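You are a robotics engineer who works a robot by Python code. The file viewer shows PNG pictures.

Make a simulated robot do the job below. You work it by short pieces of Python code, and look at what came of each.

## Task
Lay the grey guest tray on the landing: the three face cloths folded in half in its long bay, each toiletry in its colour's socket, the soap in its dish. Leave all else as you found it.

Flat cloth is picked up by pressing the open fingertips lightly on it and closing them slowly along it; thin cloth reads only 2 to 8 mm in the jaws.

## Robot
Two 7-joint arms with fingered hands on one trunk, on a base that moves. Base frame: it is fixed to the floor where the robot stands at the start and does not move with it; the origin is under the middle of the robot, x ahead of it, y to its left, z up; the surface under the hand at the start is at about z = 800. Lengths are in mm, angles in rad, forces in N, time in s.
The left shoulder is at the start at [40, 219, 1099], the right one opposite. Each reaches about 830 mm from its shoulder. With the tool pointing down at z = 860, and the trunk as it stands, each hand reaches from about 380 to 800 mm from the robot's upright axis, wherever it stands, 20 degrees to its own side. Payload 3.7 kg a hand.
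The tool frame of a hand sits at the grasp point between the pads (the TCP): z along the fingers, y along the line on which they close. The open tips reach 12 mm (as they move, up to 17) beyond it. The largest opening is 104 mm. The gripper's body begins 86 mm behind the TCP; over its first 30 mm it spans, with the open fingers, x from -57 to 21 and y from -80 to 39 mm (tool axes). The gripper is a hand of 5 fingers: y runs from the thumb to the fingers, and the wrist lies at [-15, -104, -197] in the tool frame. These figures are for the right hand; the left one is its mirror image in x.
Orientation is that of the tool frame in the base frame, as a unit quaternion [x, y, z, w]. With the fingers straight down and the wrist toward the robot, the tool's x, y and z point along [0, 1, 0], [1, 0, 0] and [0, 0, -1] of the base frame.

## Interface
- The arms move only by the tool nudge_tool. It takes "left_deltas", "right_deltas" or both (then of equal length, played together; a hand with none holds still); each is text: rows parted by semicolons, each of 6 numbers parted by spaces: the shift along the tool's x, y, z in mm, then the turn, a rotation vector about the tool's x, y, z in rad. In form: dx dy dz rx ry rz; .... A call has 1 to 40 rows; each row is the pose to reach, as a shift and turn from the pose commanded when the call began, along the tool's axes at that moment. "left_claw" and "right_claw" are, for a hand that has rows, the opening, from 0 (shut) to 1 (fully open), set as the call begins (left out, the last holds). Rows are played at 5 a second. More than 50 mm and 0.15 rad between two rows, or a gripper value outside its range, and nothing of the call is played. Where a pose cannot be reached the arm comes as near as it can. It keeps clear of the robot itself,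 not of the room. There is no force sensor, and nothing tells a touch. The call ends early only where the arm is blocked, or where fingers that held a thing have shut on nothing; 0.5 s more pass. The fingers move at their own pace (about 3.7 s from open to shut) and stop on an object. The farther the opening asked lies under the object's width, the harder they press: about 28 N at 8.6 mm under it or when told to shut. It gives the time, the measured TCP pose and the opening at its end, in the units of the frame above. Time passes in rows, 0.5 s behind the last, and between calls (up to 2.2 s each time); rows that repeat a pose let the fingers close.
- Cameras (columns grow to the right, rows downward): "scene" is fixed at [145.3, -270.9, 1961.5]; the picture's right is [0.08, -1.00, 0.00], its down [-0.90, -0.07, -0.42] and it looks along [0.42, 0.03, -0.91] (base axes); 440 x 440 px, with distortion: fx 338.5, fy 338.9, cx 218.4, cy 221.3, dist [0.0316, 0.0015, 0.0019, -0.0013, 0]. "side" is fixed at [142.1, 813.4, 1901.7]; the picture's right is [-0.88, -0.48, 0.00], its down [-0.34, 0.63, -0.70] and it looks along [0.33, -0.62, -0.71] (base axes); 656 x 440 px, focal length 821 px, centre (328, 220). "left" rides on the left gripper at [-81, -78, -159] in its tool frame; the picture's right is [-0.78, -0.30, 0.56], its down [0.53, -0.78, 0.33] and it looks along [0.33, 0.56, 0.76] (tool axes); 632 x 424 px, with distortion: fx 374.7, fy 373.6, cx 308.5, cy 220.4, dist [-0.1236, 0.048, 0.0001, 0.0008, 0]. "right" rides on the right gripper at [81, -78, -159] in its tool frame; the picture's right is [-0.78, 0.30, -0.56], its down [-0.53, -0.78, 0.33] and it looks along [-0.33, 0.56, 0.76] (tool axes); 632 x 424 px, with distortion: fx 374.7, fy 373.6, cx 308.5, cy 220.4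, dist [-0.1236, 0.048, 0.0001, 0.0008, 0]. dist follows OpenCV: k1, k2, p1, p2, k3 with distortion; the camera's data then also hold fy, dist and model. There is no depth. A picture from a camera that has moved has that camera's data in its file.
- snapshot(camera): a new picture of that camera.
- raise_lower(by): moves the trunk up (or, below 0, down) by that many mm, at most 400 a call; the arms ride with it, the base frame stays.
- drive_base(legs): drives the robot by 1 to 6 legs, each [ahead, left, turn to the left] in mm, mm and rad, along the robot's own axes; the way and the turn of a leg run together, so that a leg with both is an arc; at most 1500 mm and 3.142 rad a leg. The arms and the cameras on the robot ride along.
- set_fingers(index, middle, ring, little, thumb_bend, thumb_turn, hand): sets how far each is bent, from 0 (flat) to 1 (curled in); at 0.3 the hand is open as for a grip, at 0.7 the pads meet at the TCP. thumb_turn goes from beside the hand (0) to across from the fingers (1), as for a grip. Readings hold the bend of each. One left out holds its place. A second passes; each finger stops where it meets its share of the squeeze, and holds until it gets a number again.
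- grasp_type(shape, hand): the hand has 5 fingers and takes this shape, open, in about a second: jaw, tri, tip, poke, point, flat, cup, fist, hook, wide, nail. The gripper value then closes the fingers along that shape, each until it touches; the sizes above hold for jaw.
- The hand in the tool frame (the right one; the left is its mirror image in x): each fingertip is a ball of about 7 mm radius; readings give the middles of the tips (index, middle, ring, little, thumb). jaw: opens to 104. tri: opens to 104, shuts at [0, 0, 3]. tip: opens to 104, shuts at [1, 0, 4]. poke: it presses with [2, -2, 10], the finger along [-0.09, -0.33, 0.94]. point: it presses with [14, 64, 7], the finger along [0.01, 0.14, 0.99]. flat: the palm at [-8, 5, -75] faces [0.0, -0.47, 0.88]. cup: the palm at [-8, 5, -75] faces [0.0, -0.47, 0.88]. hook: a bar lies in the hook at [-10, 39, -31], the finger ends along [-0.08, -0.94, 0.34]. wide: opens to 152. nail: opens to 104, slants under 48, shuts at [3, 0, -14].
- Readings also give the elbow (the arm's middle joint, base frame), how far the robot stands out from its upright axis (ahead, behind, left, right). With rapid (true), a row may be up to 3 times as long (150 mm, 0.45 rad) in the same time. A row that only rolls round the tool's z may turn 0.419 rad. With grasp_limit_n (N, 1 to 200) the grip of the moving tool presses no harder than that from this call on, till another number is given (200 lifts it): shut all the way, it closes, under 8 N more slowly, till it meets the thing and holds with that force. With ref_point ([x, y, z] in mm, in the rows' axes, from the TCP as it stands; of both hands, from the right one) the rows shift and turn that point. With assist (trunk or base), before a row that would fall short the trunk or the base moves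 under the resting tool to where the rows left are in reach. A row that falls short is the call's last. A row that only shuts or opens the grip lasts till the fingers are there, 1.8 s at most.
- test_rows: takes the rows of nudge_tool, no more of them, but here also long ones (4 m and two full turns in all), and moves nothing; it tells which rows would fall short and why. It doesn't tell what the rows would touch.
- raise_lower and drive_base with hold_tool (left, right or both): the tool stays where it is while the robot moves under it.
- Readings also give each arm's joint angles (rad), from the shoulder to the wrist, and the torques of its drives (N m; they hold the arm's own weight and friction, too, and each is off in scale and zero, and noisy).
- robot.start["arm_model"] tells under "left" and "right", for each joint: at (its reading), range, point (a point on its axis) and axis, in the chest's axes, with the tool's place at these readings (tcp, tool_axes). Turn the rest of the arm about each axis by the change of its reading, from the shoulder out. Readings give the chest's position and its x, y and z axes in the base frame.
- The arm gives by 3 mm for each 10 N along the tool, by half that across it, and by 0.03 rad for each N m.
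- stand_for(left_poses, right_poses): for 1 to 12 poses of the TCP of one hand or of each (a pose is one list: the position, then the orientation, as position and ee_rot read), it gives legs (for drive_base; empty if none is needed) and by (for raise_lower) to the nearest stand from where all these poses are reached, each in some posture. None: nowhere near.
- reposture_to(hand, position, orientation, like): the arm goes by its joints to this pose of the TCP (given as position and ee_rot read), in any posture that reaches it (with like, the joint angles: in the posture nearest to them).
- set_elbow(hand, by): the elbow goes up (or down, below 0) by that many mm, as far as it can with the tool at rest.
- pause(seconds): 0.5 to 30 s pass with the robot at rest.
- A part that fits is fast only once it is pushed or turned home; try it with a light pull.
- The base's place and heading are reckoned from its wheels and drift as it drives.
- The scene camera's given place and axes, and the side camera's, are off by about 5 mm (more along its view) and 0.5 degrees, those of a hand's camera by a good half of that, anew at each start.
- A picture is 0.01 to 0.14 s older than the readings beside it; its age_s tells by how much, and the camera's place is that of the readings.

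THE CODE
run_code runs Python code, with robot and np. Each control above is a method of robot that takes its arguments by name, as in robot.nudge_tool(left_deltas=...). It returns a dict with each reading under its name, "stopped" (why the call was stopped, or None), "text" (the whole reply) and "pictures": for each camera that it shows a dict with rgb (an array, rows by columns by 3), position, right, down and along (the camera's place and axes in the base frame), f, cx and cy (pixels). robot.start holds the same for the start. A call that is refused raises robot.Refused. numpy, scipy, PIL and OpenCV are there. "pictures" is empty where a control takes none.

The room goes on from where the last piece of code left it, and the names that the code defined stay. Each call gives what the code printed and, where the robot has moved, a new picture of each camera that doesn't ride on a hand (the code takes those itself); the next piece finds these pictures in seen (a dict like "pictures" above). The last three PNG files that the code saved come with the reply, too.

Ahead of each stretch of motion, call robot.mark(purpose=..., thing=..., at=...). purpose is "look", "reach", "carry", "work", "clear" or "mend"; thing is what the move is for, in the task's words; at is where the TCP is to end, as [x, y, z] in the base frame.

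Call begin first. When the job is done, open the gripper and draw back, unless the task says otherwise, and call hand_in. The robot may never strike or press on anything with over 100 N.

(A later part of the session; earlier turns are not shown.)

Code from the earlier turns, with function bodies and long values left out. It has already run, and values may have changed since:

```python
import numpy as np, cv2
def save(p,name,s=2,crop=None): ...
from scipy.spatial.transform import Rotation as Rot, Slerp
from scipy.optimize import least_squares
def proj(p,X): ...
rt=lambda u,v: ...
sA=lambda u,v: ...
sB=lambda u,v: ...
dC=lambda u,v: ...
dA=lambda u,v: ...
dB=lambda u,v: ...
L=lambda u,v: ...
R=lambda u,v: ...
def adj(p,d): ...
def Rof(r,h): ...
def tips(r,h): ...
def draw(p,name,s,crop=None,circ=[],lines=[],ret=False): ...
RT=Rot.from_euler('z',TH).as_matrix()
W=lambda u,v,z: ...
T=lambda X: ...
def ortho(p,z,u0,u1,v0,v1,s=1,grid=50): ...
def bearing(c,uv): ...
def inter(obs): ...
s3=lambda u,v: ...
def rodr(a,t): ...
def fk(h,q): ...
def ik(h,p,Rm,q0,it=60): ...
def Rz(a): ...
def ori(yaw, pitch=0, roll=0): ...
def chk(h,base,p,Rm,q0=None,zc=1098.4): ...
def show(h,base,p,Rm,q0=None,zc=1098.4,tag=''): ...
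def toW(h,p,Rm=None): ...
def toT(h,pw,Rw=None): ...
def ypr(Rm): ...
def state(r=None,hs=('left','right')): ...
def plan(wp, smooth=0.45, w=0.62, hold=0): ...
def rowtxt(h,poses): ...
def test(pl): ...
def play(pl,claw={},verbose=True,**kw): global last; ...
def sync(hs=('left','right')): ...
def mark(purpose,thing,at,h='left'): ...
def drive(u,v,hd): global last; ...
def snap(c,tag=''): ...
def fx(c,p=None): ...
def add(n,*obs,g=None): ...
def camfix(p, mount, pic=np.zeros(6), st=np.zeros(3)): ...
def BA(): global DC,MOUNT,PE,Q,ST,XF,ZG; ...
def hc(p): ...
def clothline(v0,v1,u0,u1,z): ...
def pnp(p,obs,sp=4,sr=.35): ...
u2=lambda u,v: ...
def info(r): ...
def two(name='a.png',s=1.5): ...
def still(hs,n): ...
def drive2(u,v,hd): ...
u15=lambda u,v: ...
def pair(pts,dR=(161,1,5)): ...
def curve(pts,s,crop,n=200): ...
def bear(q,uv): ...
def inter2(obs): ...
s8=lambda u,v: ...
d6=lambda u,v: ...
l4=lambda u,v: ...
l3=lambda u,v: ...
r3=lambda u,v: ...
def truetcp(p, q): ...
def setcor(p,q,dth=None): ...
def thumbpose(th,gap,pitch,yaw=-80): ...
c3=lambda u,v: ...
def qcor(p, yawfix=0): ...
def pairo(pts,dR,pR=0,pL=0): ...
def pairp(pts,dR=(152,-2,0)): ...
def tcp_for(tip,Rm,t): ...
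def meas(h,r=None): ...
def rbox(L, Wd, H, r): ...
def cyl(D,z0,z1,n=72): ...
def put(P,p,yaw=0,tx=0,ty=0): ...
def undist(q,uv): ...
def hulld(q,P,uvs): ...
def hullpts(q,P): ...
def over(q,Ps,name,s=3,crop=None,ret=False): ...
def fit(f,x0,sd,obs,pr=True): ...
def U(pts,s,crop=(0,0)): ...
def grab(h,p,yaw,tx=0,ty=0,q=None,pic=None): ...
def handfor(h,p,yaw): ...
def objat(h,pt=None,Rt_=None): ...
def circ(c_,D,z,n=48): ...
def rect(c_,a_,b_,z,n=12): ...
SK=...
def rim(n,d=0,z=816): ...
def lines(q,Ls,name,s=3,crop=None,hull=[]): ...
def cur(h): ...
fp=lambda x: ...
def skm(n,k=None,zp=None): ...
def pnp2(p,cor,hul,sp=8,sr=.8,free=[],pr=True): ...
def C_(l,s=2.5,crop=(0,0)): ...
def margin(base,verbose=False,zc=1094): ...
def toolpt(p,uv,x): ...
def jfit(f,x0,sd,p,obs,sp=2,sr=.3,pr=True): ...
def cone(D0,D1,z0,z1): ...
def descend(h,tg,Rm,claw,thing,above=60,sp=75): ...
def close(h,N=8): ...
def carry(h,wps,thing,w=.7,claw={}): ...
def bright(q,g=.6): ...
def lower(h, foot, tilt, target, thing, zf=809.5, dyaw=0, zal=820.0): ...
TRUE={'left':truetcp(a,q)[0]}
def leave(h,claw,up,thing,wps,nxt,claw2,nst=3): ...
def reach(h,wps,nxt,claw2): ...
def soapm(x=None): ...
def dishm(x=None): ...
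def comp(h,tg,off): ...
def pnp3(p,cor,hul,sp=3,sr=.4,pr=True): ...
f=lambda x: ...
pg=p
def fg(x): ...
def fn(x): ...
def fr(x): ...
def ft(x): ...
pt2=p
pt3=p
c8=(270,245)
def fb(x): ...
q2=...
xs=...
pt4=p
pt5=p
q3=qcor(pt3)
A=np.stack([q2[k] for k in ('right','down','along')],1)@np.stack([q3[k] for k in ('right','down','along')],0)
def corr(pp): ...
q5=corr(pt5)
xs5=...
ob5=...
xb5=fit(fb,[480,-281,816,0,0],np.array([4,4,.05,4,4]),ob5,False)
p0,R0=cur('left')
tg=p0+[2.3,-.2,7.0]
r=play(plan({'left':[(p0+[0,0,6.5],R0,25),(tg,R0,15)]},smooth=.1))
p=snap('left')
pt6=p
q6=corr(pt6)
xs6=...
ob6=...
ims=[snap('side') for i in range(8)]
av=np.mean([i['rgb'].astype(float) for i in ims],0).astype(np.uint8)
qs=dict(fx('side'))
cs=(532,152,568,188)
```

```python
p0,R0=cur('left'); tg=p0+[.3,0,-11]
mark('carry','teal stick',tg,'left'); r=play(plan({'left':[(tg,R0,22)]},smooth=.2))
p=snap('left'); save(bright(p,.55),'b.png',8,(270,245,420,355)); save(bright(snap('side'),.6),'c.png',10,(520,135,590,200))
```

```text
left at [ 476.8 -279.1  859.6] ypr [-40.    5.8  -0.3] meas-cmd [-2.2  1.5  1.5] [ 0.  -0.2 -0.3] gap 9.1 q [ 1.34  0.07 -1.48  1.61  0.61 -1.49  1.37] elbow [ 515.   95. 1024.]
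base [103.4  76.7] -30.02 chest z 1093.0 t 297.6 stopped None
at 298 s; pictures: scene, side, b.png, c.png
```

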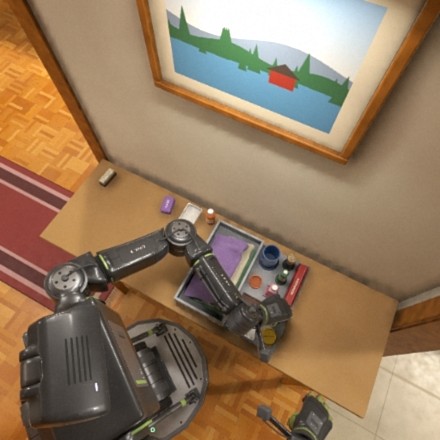

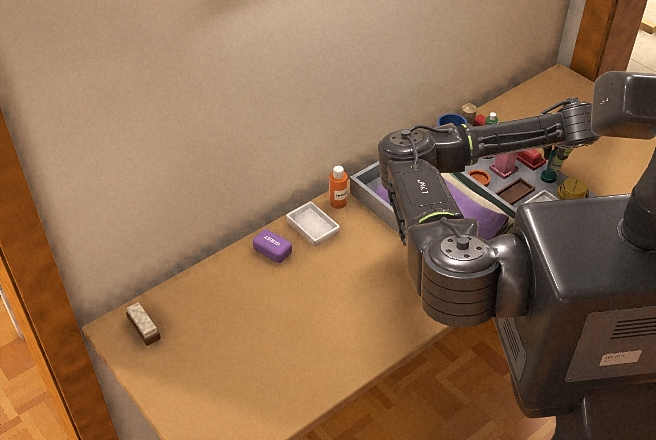

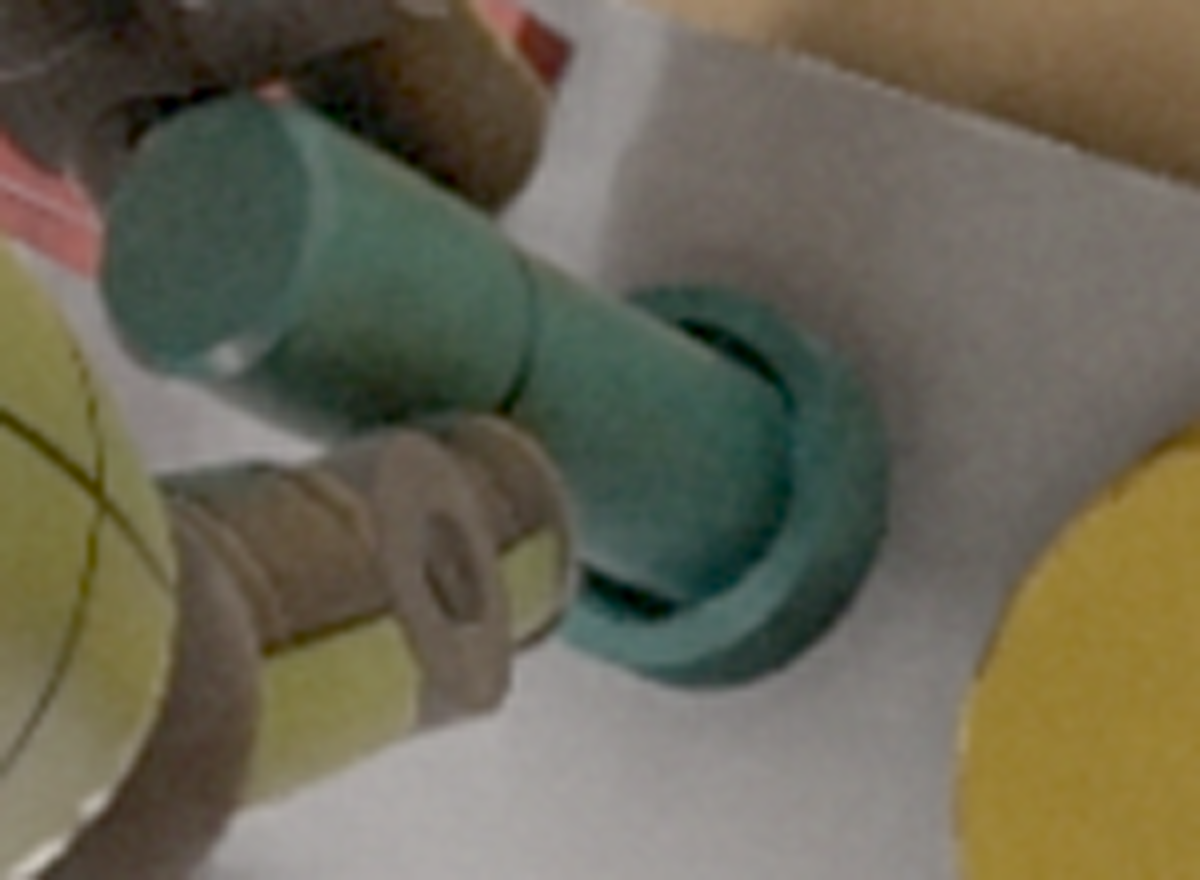

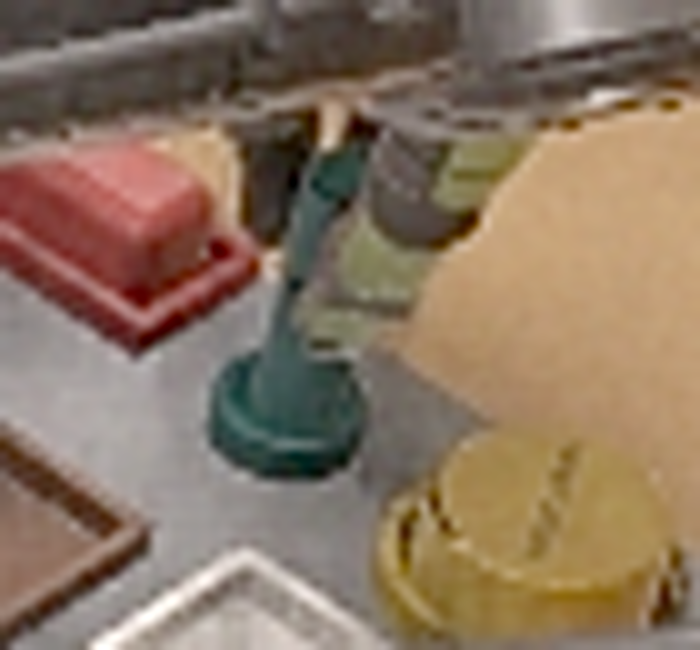

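```python
qa=qcor(pg); qb=qcor(pt2); ca=(290,220); cb=(260,200)
def fn(x): return [put(rbox(x[3],x[4],x[5],3.5),(x[0],x[1],799),x[2]),put(rbox(x[6],x[7],x[8]-x[5],.3),(x[0],x[1],799+x[5]),x[2])]
obs=[(qa,0,U([(665,108),(720,165),(850,300),(960,425),(999,478),(940,535),(860,592),(820,570),(540,225)],5,ca)),
(qa,1,U([(630,95),(575,140),(522,187),(660,352),(800,530),(820,545),(885,492),(948,440),(790,268)],5,ca)),
(qb,0,U([(700,63),(800,160),(1040,400),(1083,460),(1000,528),(912,590),(880,570),(700,345),(562,185)],4,cb)),
(qb,1,U([(660,41),(600,93),(542,147),(700,333),(860,520),(885,539),(960,478),(1033,416),(1015,390),(840,215)],4,cb))]
xn=fit(fn,[664,522,-2.5,76,27,15,66,21,28],np.array([4,4,8,4,3,3,4,3,2]),obs)
over(bright(qb,.7),fn(xn),'a.png',6,(380,200,540,360))
Rn=ori(xn[2]-90,0)
wps=[((490,-170,935),ori(-40,3),220),((595,70,935),ori(-50,0),230),((650,380,900),ori(-80,0),230),((xn[0],xn[1]-1,860),Rn,150),((xn[0],xn[1]-1,825),Rn,150)]
pl=plan({'left':wps},w=.7); r=robot.test_rows(left_deltas=rowtxt('left',pl['left'][:40])); print(len(pl['left']),r['text'][:600])
```

```text
fit [663.2 521.5  -2.7  74.8  27.4  17.7  66.4  22.2  29.3] sd [0.7 0.1 0.2 1.4 0.4 2.2 0.7 0.4 1.5] res [-0.7 -1.1 -0.3 -0.9 -0.6 -0.1  0.5  0.5  0.7 -0.4  0.2  0.2 -0.8 -0.1  0.2 -1.1 -0.6 -0.9  0.3  0.1 -0.2  0.9 -1.5  0.6  0.6 -1.3 -0.3 -0.   0.2 -0.1 -0.2
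 -0.4  0.2  0.   0.8  0.8  0.6]
24 every row is in reach
left fingertips at the last pose, as now bent (base frame): [[796.0, 237.0, 816.0], [813.0, 230.0, 815.0], [835.0, 239.0, 884.0], [846.0, 235.0, 890.0], [815.0, 257.0, 816.0]]
at 298 s; pictures: scene, side, a.png
```

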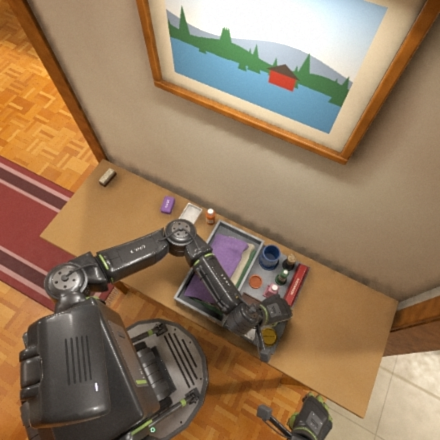

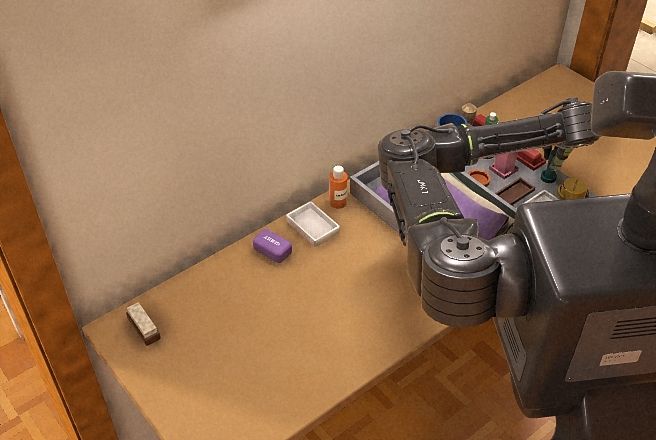

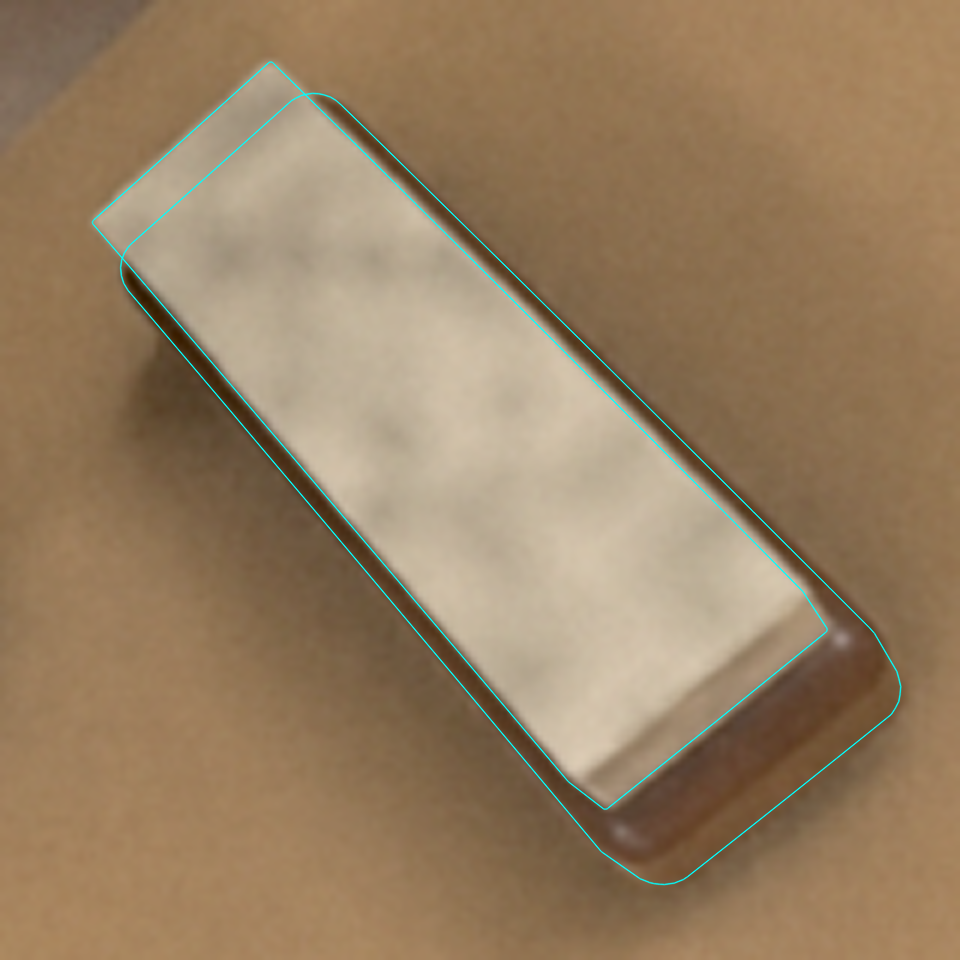

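```python
wps=[((490,-170,935),ori(-40,3),220),((595,70,935),ori(-50,0),230),((650,380,900),ori(-80,0),230),((xn[0],xn[1]-1,858),Rn,150)]
r=leave('left',.33,55,'teal stick',wps,'brown nail brush',.47)
print(r['left_fingertips'])
p=snap('left'); pn=p; q=qcor(p); cr=(260,200,540,420); over(bright(q,.7),fn(xn),'a.png',4,cr); save(bright(q,.7),'b.png',4,cr)
```

```text
left at [662.7 522.3 856.9] ypr [-92.6   0.1  -0.4] meas-cmd [-0.5  1.8 -1.1] [ 0.1  0.1 -0.4] gap 48.0 q [ 1.24  1.63 -1.5   0.76  2.37 -1.67 -1.97] elbow [ 407.  522. 1094.]
base [103.4  76.7] -30.02 chest z 1093.2 t 305.8 stopped None
[[-9.1, 31.9, 3.9], [8.8, 31.1, 4.5], [25.0, -7.2, -54.8], [36.2, -8.4, -62.0], [-0.2, -33.0, 2.7]]
at 306 s; pictures: scene, side, a.png, b.png
```

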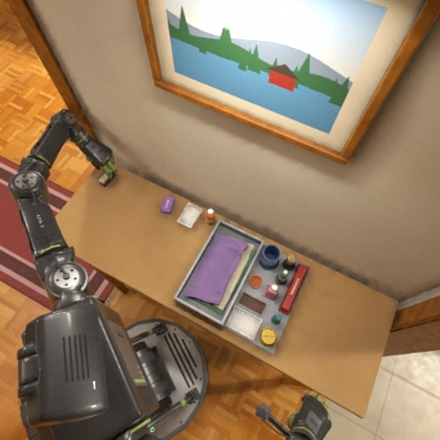

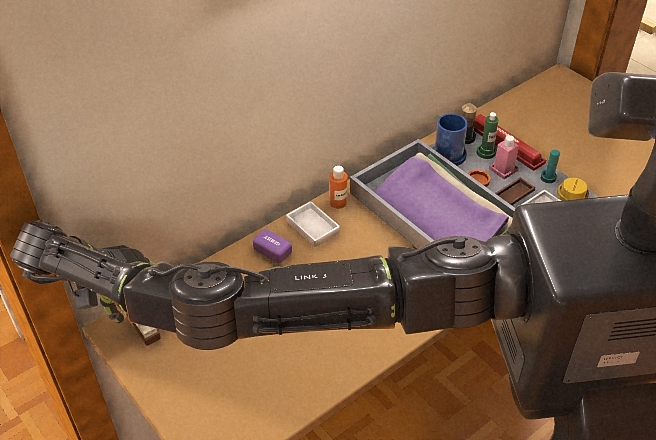

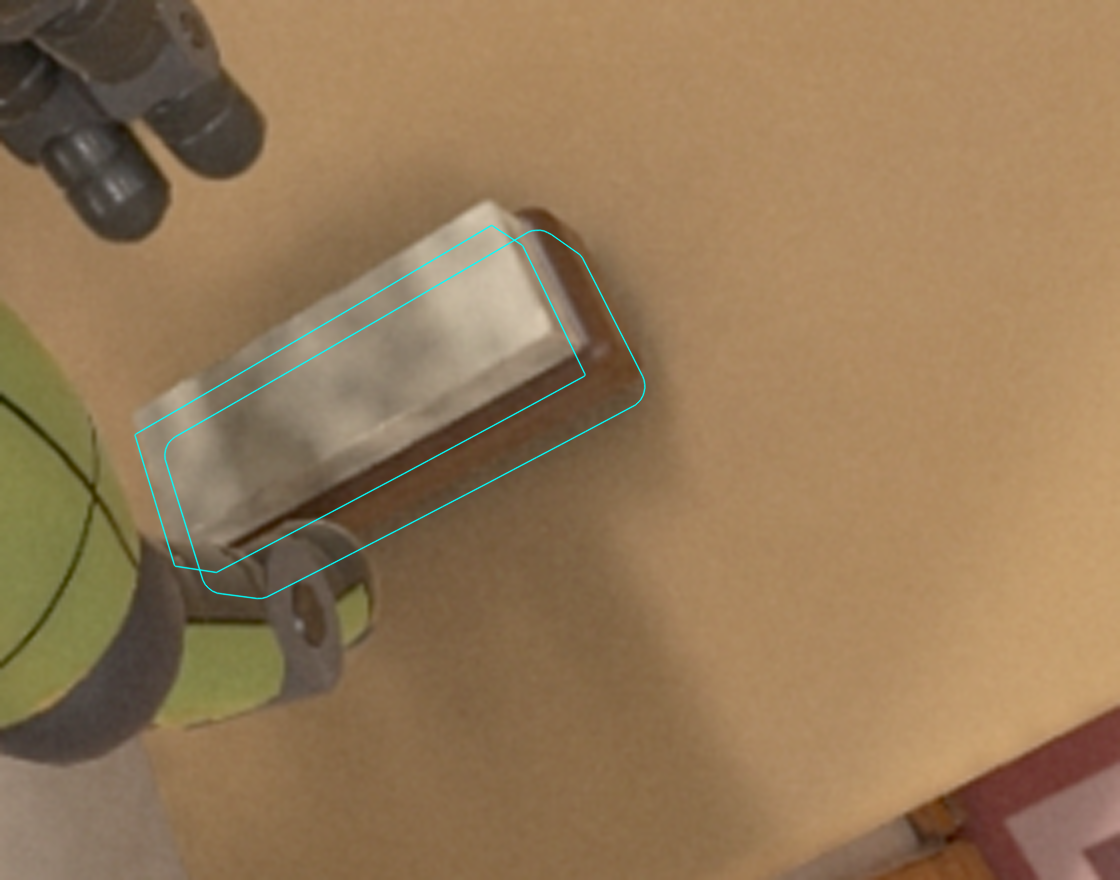

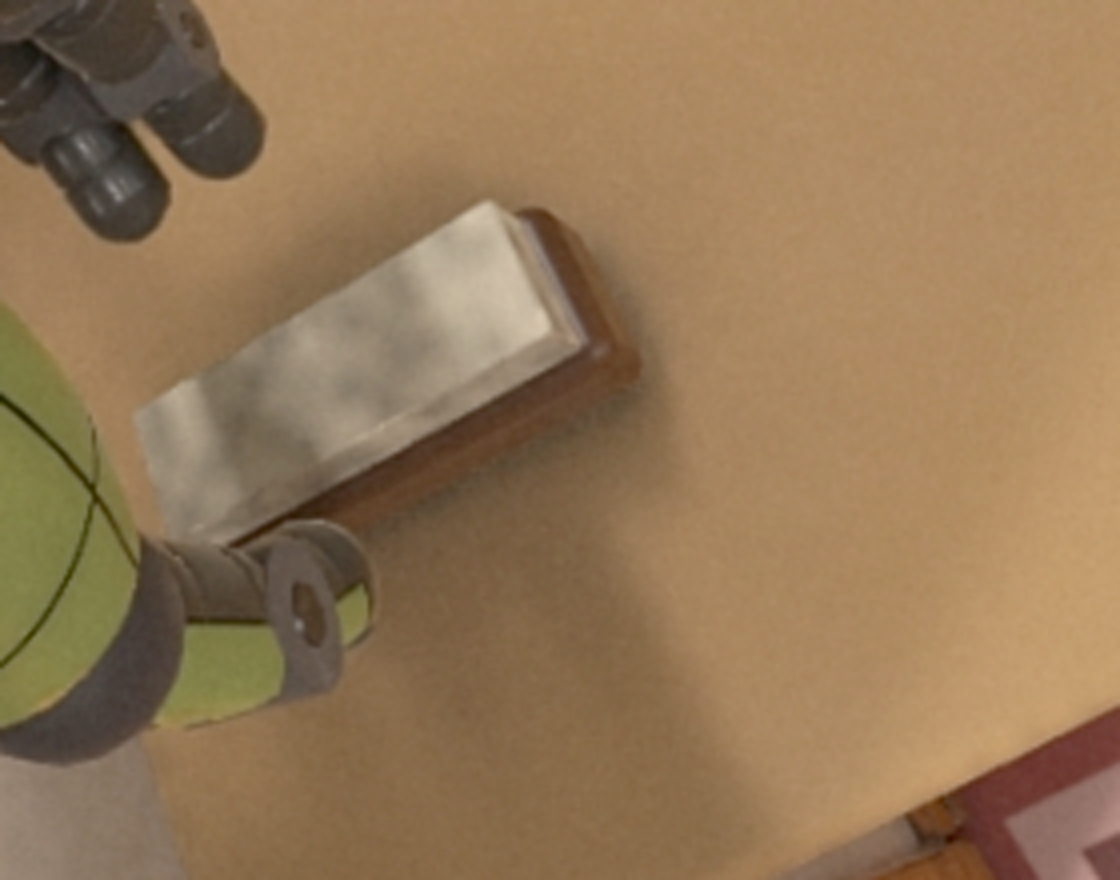

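```python
ob_n=[(0,U([(535,208),(575,235),(610,300),(640,365),(630,385),(520,447),(400,513)],4,cr[:2])),
(1,U([(488,199),(310,310),(133,413),(150,475),(168,535),(240,538),(400,450),(583,343),(555,280),(522,218)],4,cr[:2]))]
xn2=fit(fn,xn,np.array([5,5,3,.3,.3,.5,.3,.3,.5]),[(q,k,u_) for k,u_ in ob_n])
xj,qj,off=jfit(fn,xn,np.array([4,4,8,4,3,3,4,3,3]),pn,obs+[(None,k,u_) for k,u_ in ob_n])
over(bright(qj,.7),fn(xj),'a.png',4,cr)
```

```text
fit [661.8 518.5  -2.4  74.5  27.7  17.8  67.2  22.2  29.7] sd [0.2 0.2 0.4 0.4 0.4 0.5 0.5 0.3 0.5] res [ 0.  -0.5 -0.4 -0.5  0.2  0.7  1.2  0.5 -0.3  0.2  0.   0.2 -0.2 -0.5  0.2  0.9  0.8]
fit [662.4 521.6  -2.6  73.   27.2  19.9  66.4  22.1  30.6] 
true-meas [ 1.7  1.7 -1.7] [-0.1 -0.1 -0. ] res [-0.3 -1.1 -0.2 -1.1 -0.4  0.2  0.9  0.6  0.5 -0.5  0.3  0.3 -1.1 -0.2  0.1 -1.4 -0.6 -0.9  0.5  0.  -0.6  1.5 -1.4  1.2  1.2 -1.7 -0.4 -0.1  0.1 -0.3 -0.2
 -0.4 -0.1 -0.3  0.6  0.7  0.7 -0.1 -0.2 -0.5 -0.8 -0.4  0.1  0.5  0.5 -0.3  0.1  0.1  0.2  0.3 -0.   0.4  1.   0.6]
at 306 s; pictures: a.png
```

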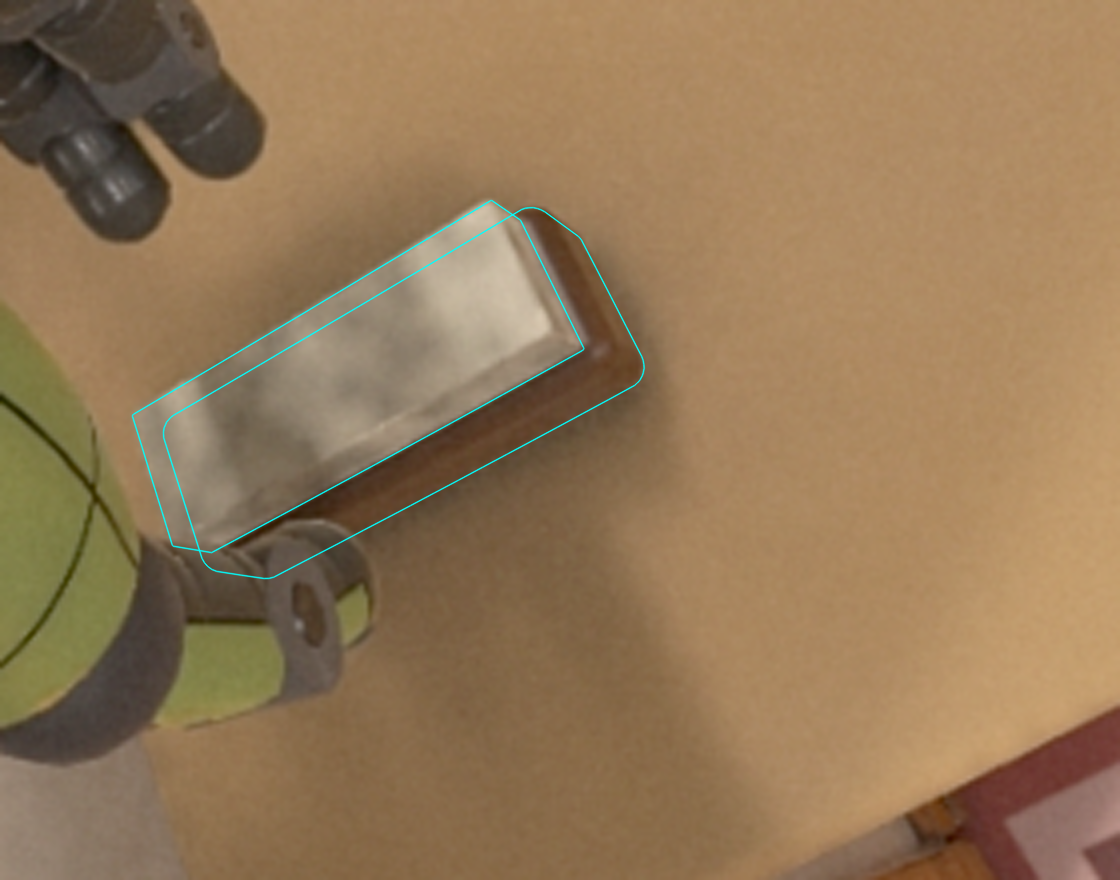

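```python
tg=comp('left',(xj[0],xj[1],817.3),off); print(tg)
r=descend('left',tg,Rn,.47,'brown nail brush',above=25,sp=65)
r=close('left',8)
p=snap('left'); pn2=p; save(bright(p,.7),'b.png',4,(230,180,510,400))
```

```text
[661.24 518.05 820.06]
left at [661.4 518.9 818.3] ypr [-92.6   0.1  -0.4] meas-cmd [ 0.2  0.9 -1.7] [ 0.1  0.1 -0.4] gap 48.0 q [ 1.16  1.6  -1.6   0.75  2.5  -1.57 -2.05] elbow [ 414.  518. 1089.]
base [103.4  76.7] -30.02 chest z 1093.2 t 307.3 stopped None
left at [660.6 519.3 818.8] ypr [-92.6   0.1  -0.4] meas-cmd [-0.6  1.2 -1.2] [ 0.1  0.1 -0.4] gap 22.1 q [ 1.16  1.6  -1.6   0.76  2.5  -1.57 -2.05] elbow [ 413.  519. 1089.]
base [103.4  76.7] -30.02 chest z 1093.2 t 309.2 stopped None
[[-8.9, 17.1, 5.1], [8.4, 17.9, 3.9], [24.8, -7.0, -60.9], [36.1, -8.3, -66.3], [0.8, -21.0, 2.7]]
at 309 s; pictures: scene, side, b.png
```

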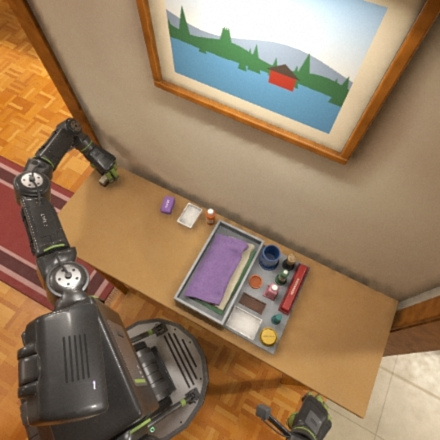

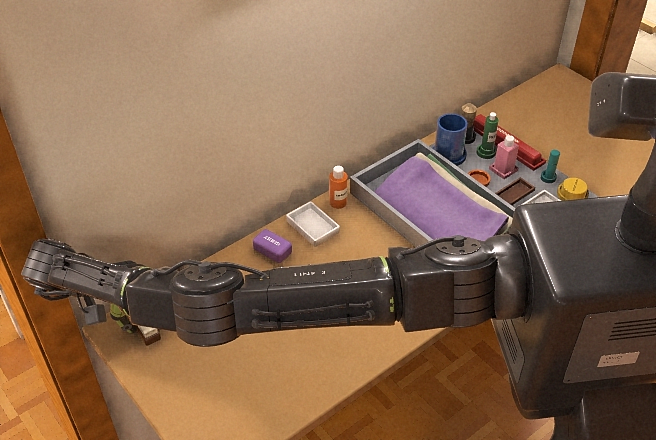

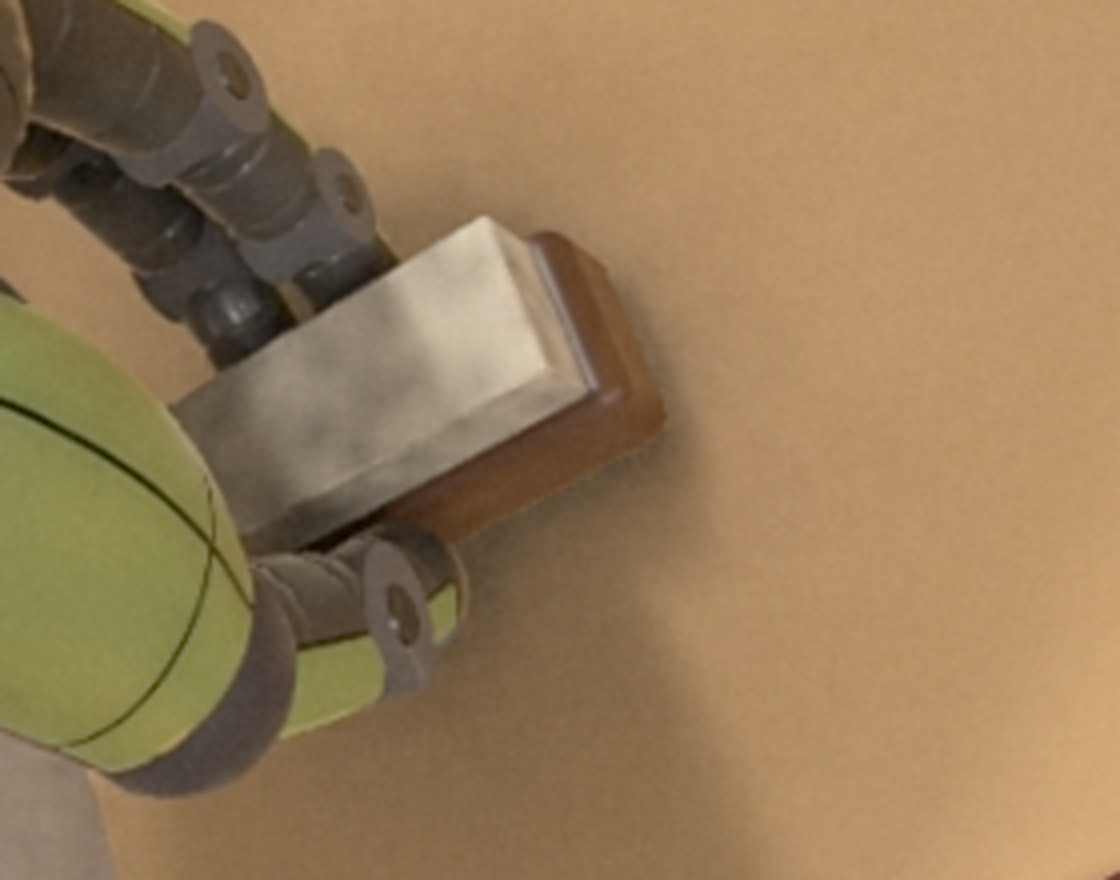

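```python
bx,by=SK['brown'][:2]; R0_=ori(0,0)
wps=[((660,515,858),Rn,110),((640,340,903),ori(-65,0),220),((595,70,905),ori(-28,0),230),((510,-120,905),ori(-3,0),220),((bx+1.5,by-1,890),R0_,150),((bx+2,by-1,842),R0_,75)]
r=carry('left',wps,'brown nail brush')
p=snap('left'); pn3=p; save(bright(p,.6),'l.png',2.5,(130,100,632,424)); save(bright(p,.55),'b.png',7,(270,215,440,355))
```

```text
left at [ 491.1 -189.7  843.3] ypr [-0.4 -0.4 -0.2] meas-cmd [-2.2  1.3  1.3] [-0.4 -0.4 -0.2] gap 21.8 q [ 1.56  0.09 -1.74  1.68  1.   -1.75  2.13] elbow [ 525.   97. 1087.]
base [103.4  76.7] -30.02 chest z 1092.1 t 315.3 stopped None
at 315 s; pictures: scene, side, l.png, b.png
```

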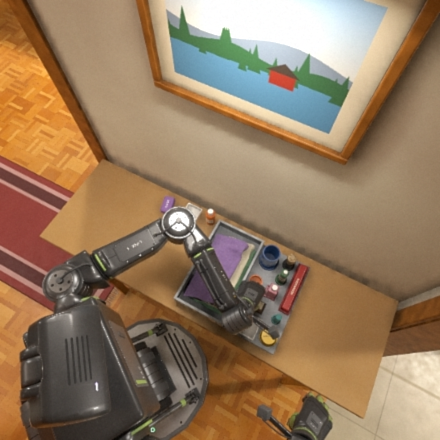

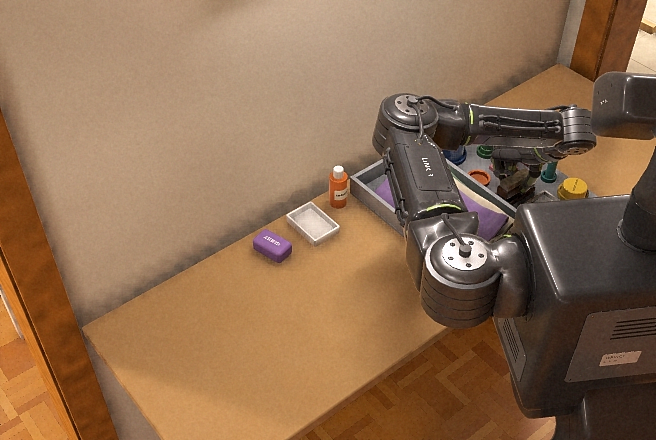

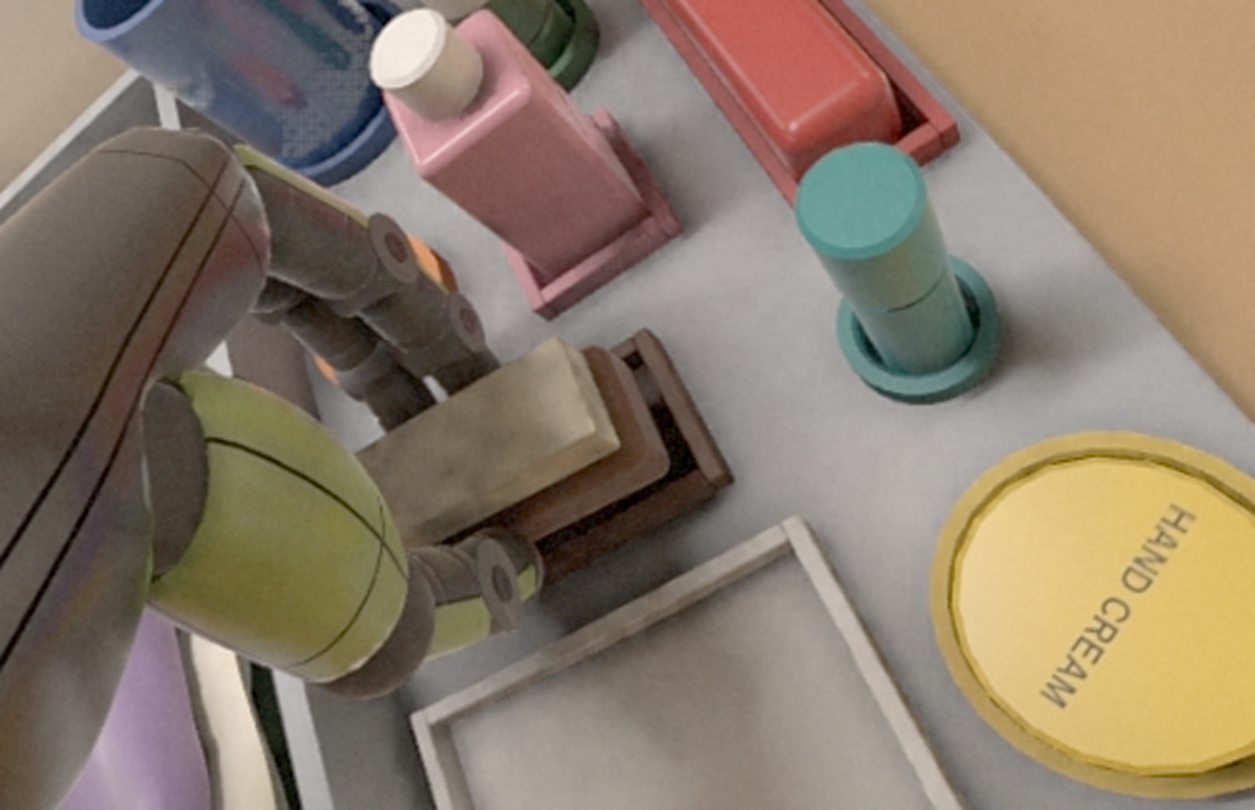

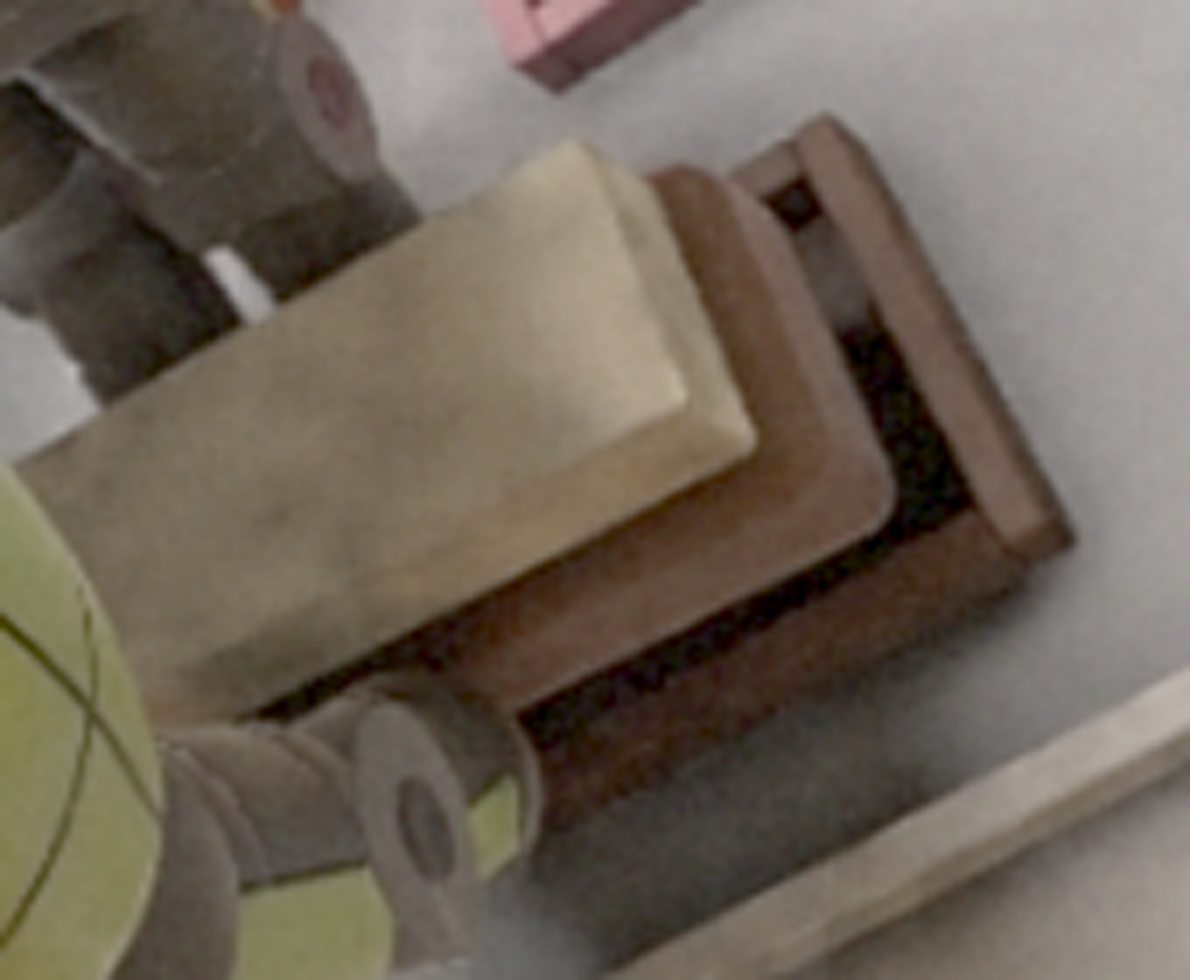

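```python
c7=(270,215); c25=(130,100)
cor=C_([('sbFR',(825,113)),('sbNR',(1052,520))],7,c7)+C_([('swFR',(797,516)),('spNL',(537,307)),('spNR',(672,229)),('srNR',(951,123))],2.5,c25)
q2=pnp3(pn3,cor,{'teal':U([(837,330),(855,372),(920,403),(975,385),(1000,330),(985,283)],2.5,c25),'yellow':U([(932,600),(960,495),(1040,440),(1120,431),(1200,455),(990,725),(1100,785)],2.5,c25)})
def fbn(x): return [put(rbox(74,27.3,18,3.5),x[:3],x[3],x[4],x[5]),put(rbox(66.6,22.1,11.3,.3)+[0,0,18],x[:3],x[3],x[4],x[5])]
qg=dict(qcor(pn2)); qg['position']=qg['position']+off
x1=fit(fbn,[xj[0],xj[1],799,xj[2],0,0],np.array([4,4,.1,4,1,1]),[(qg,0,U([(550,230),(600,262),(640,345),(667,415),(655,435),(560,488),(470,538)],4,(230,180))),(qg,1,U([(484,215),(330,308),(180,402),(320,542),(450,470),(594,387),(565,315),(530,241)],4,(230,180)))])
pa,Ra=truetcp(pn2,qg); pb,Rb=truetcp(pn3,q2); pred=pb+Rb@Ra.T@(x1[:3]-pa); print('predicted foot',pred.round(1),(x1[:3]-pa).round(1))
obn=[(q2,0,U([(680,165),(740,190),(800,275),(860,400),(894,490),(878,528),(700,622),(530,708)],7,c7)),(q2,1,U([(575,139),(300,298),(20,463),(250,713),(500,582),(757,440),(705,305),(650,185)],7,c7))]
xb=fit(fbn,[pred[0],pred[1],825.5,90,0,0],np.array([4,4,.7,4,2,2]),obn)
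lines(bright(q2,.55),[rim('brown'),rim('brown',4),rim('white'),rim('white',4),rim('pink')],'a.png',7,(270,215,440,355),fbn(xb))
lines(bright(q2,.6),[rim(n) for n in ['yellow','red','pink','brown','white','teal']],'l.png',2.5,(130,100,632,424))
```

```text
true [ 490.4 -189.5  845.1] true-meas [-0.7  0.2  1.8] [-0.6 -0.4  0.1] res [ 1.4 -0.1  0.4  0.9  0.4 -4.1 -1.2  2.6  0.2 -2.3  0.4  1.4  0.6  0.2 -1.2 -0.6 -0.2  0.3 -2.2 -0.2  0.  -0.1 -1.9 -0.7 -1.3]
fit [661.1 520.8 799.   -3.    1.9  -0.7] sd [0.3 0.4 0.1 0.6 1.2 0.7] res [-0.3  0.1 -0.2 -0.4 -0.   0.4  0.8  0.3  0.8  0.4  0.2  0.1  0.   0.6  0.2]
predicted foot [ 490.9 -189.8  827. ] [ -0.5  -0.7 -18.1]
fit [ 488.9 -189.9  826.1   87.3    0.9    5.2] sd [0.5 0.4 0.9 0.7 0.9 1.3] res [ 0.3  0.5 -0.9  0.1  0.1  0.2  0.4  0.5  0.   0.4  0.4  0.1 -0.   0.   0.1 -0.3]
at 315 s; pictures: a.png, l.png
```

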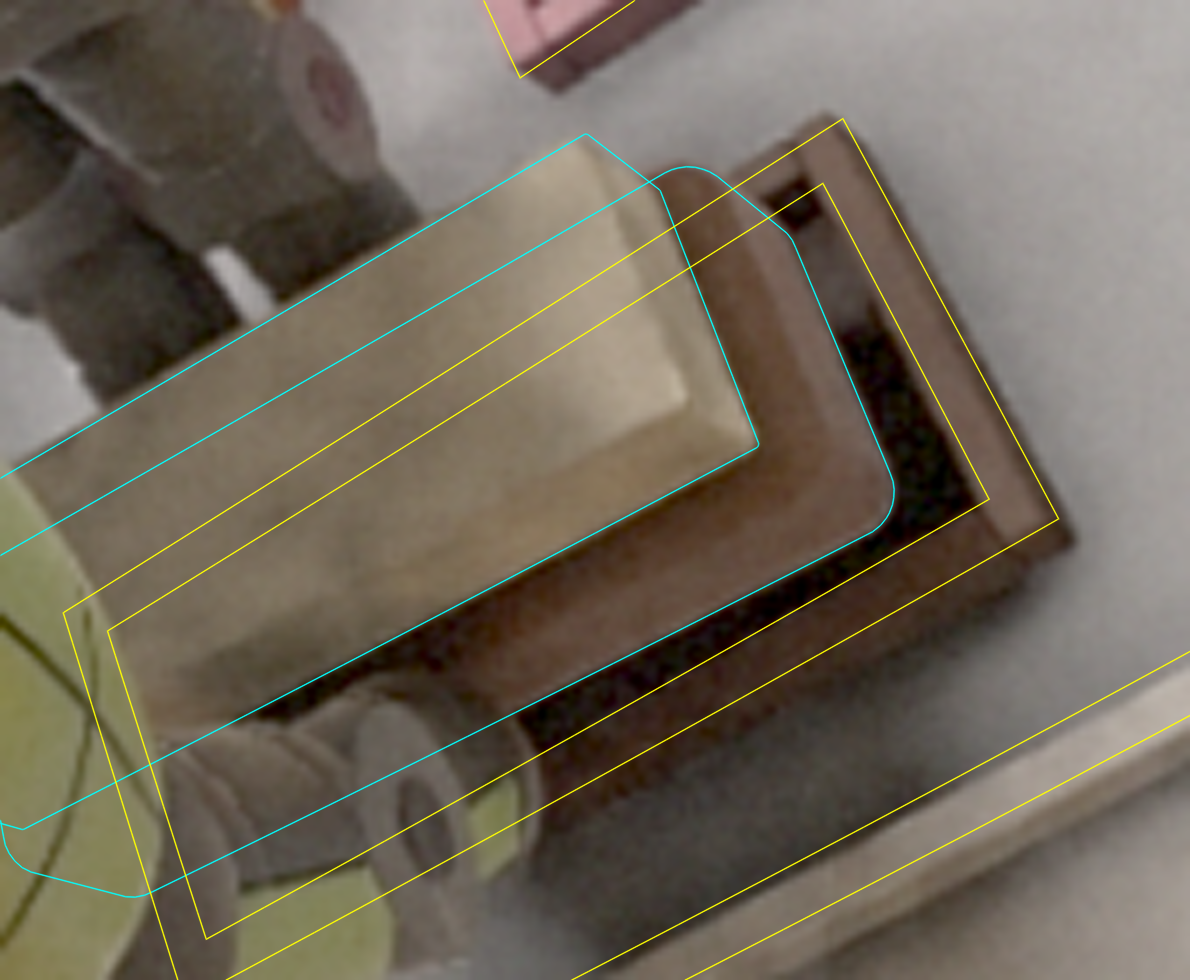

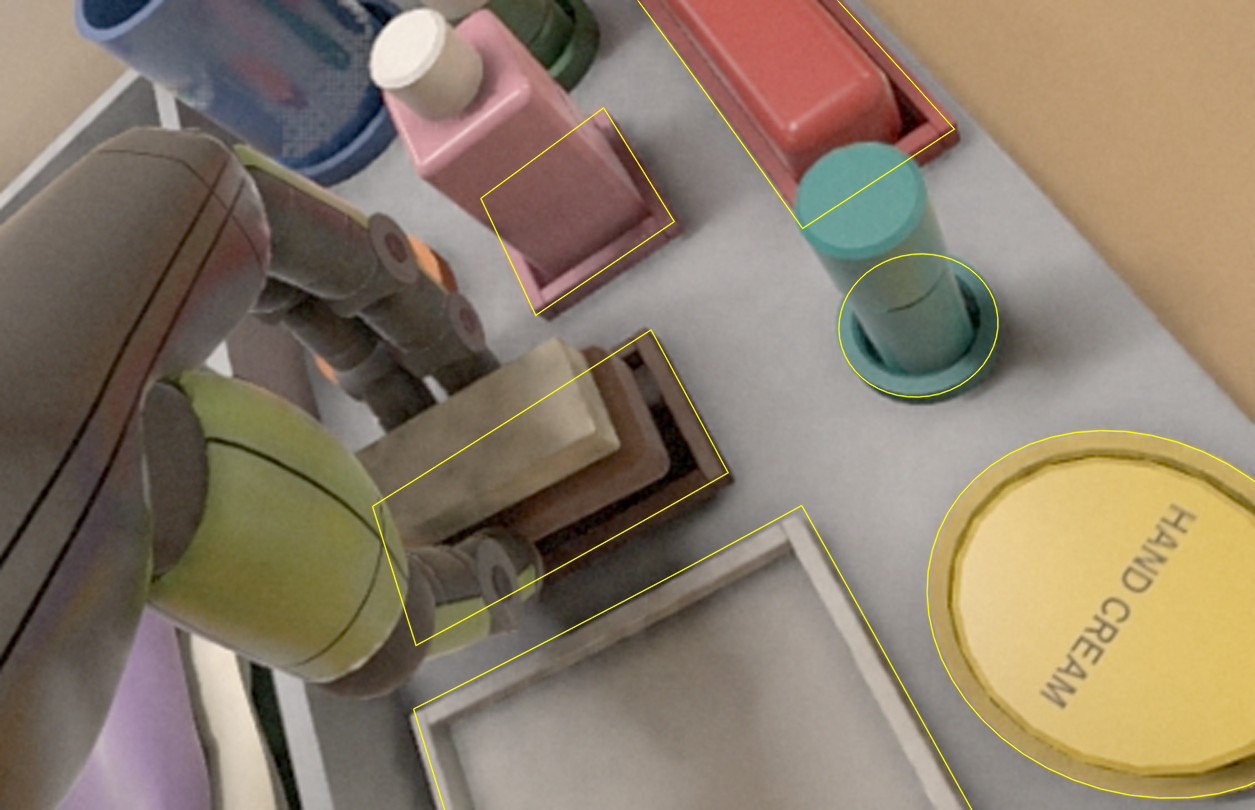

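```python
def cornfit(q,pts,hul,x0,sd):
    x0=np.array(x0,float)
    def res(x):
        L,Wd,H0,H1=x[6:]
        P=np.array([[-L/2,-Wd/2,H1],[-L/2,Wd/2,H1],[-L/2,Wd/2,H0]])
        X=put(P,x[:3],x[3],x[4],x[5]); M=[put(rbox(L+7.4,Wd+5.2,H0,3.5),x[:3],x[3],x[4],x[5]),put(rbox(L,Wd,H1-H0,.3)+[0,0,H0],x[:3],x[3],x[4],x[5])]
        return np.r_[(x-x0)/sd,((proj(q,X@RT.T)-np.array(pts))/.5).ravel(),np.concatenate([hulld(q,M[k],u_)/.5 for _,k,u_ in hul])]
    s_=least_squares(res,x0); print(s_.x.round(1),'res',(s_.fun[10:]*.5).round(1)); return s_.x
h2=[(qg,0,U([(550,230),(600,262),(640,345),(667,415),(655,435),(560,488),(470,538)],4,(230,180))),(qg,1,U([(484,215),(330,308),(180,402),(320,542),(450,470),(594,387),(565,315),(530,241)],4,(230,180)))]
y1=cornfit(qg,U([(484,215),(549,368),(594,387)],4,(230,180)),h2,[*x1[:3],-2.6,0,0,66.6,22.1,18,29.3],np.array([4,4,.1,2,.1,.1,.3,.3,1,1]))
y2=cornfit(q2,U([(575,139),(688,400),(757,440)],7,c7),obn,[*pred[:2],826.3,89,0,0,*y1[6:]],np.array([4,4,.5,3,1.5,1.5,.01,.01,.01,.01]))
def fs(x): 
    P=put(rect((0,0),x[3],x[4],0,1),(x[0],x[1],816),x[2]); Q=put(rect((0,0),x[3]-8,x[4]-8,0,1),(x[0],x[1],816),x[2]); return [Q,P]
xs=fit(fs,[491.3,-190,0,39.3,86],np.array([2,2,.7,1,.5]),[(q2,0,U([(808,178),(890,335),(972,505),(850,575),(700,660),(560,742)],7,c7)),(q2,1,U([(740,168),(825,113),(940,315),(1052,520)],7,c7))])
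print(ypr(Rb),ypr(Ra))
```

```text
[660.8 520.6 799.   -3.1   0.   -0.   66.6  21.9  18.5  30.7] res [-0.1 -0.6  0.5 -0.1  0.3  1.  -0.3 -0.2 -0.4 -0.6  0.2  0.5  0.9 -0.2  0.4  0.2 -0.3 -0.3  0.3  1.   0.7]
[ 489.1 -189.8  826.1   87.6    1.1    3.1   66.6   21.9   18.5   30.7] res [ 0.4 -1.1 -0.4  0.1  0.8  1.1  0.1  0.8 -0.6  0.1  0.   0.4  0.6  0.6 -0.5 -0.   0.  -0.5 -0.5 -0.1  0.3  0.2]
fit [ 491.9 -189.3    0.3   39.    86. ] sd [0.2 0.3 0.4 0.3 0.5] res [-0.1 -0.3  0.1 -0.1 -0.2  0.1  0.  -0.   0.2  0.3]
[-0.94 -0.76 -0.05] [-92.63   0.1   -0.45]
at 315 s; pictures: none, as the robot has not moved
```

```python
def align(h,foot,tilt,target,thing,z,dyaw=0):
    p0,R0=cur(h); pm,Rm=meas(h); A=Rot.from_rotvec(np.radians([-tilt[0],-tilt[1],dyaw])).as_matrix()
    arm=TRUE[h]-np.array(foot); tg=p0-arm+A@arm+np.r_[np.array(target[:2])-foot[:2],z-foot[2]]
    mark('carry',thing,tg,h); r=play(plan({h:[(tg,A@R0,25)]},smooth=.2))
    pm1,Rm1=meas(h); f=pm1+(TRUE[h]-pm)-Rm1@Rm.T@arm; print('foot by readings',f.round(1),'turn',np.degrees(Rot.from_matrix(Rm1@Rm.T).as_rotvec()).round(1)); return f
def corrq(pp,p_ref,q_ref):
    q3=qcor(p_ref); A=np.stack([q_ref[k] for k in ('right','down','along')],1)@np.stack([q3[k] for k in ('right','down','along')],0)
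    q=dict(qcor(pp)); q['position']=q['position']+q_ref['position']-q3['position']
    for k in ('right','down','along'): q[k]=A@q[k]
    return q
f1=align('left',np.array([489.2,-189.8,826.1]),(.8,2.3),xs,'brown nail brush',819.,dyaw=2.4)
p=snap('left'); pn4=p; q4=corrq(p,pn3,q2)
lines(bright(q4,.5),fs(xs),'a.png',7,(270,215,440,355),fbn([*f1,90.2,0,0])); save(bright(p,.5),'b.png',7,(270,215,440,355)); save(bright(snap('side'),.6),'c.png',10,(480,150,560,220))
```

```text
left at [ 492.6 -188.9  835.9] ypr [ 2.2  2.  -0.9] meas-cmd [-2.6  1.3  1. ] [-0.2 -0.2 -0. ] gap 22.0 q [ 1.55  0.07 -1.76  1.67  0.97 -1.78  2.19] elbow [ 523.   92. 1082.]
base [103.4  76.7] -30.02 chest z 1092.1 t 316.4 stopped None
foot by readings [ 491.4 -189.3  818.7] turn [-0.7 -2.4  2.5]
at 316 s; pictures: scene, side, a.png, b.png, c.png
```

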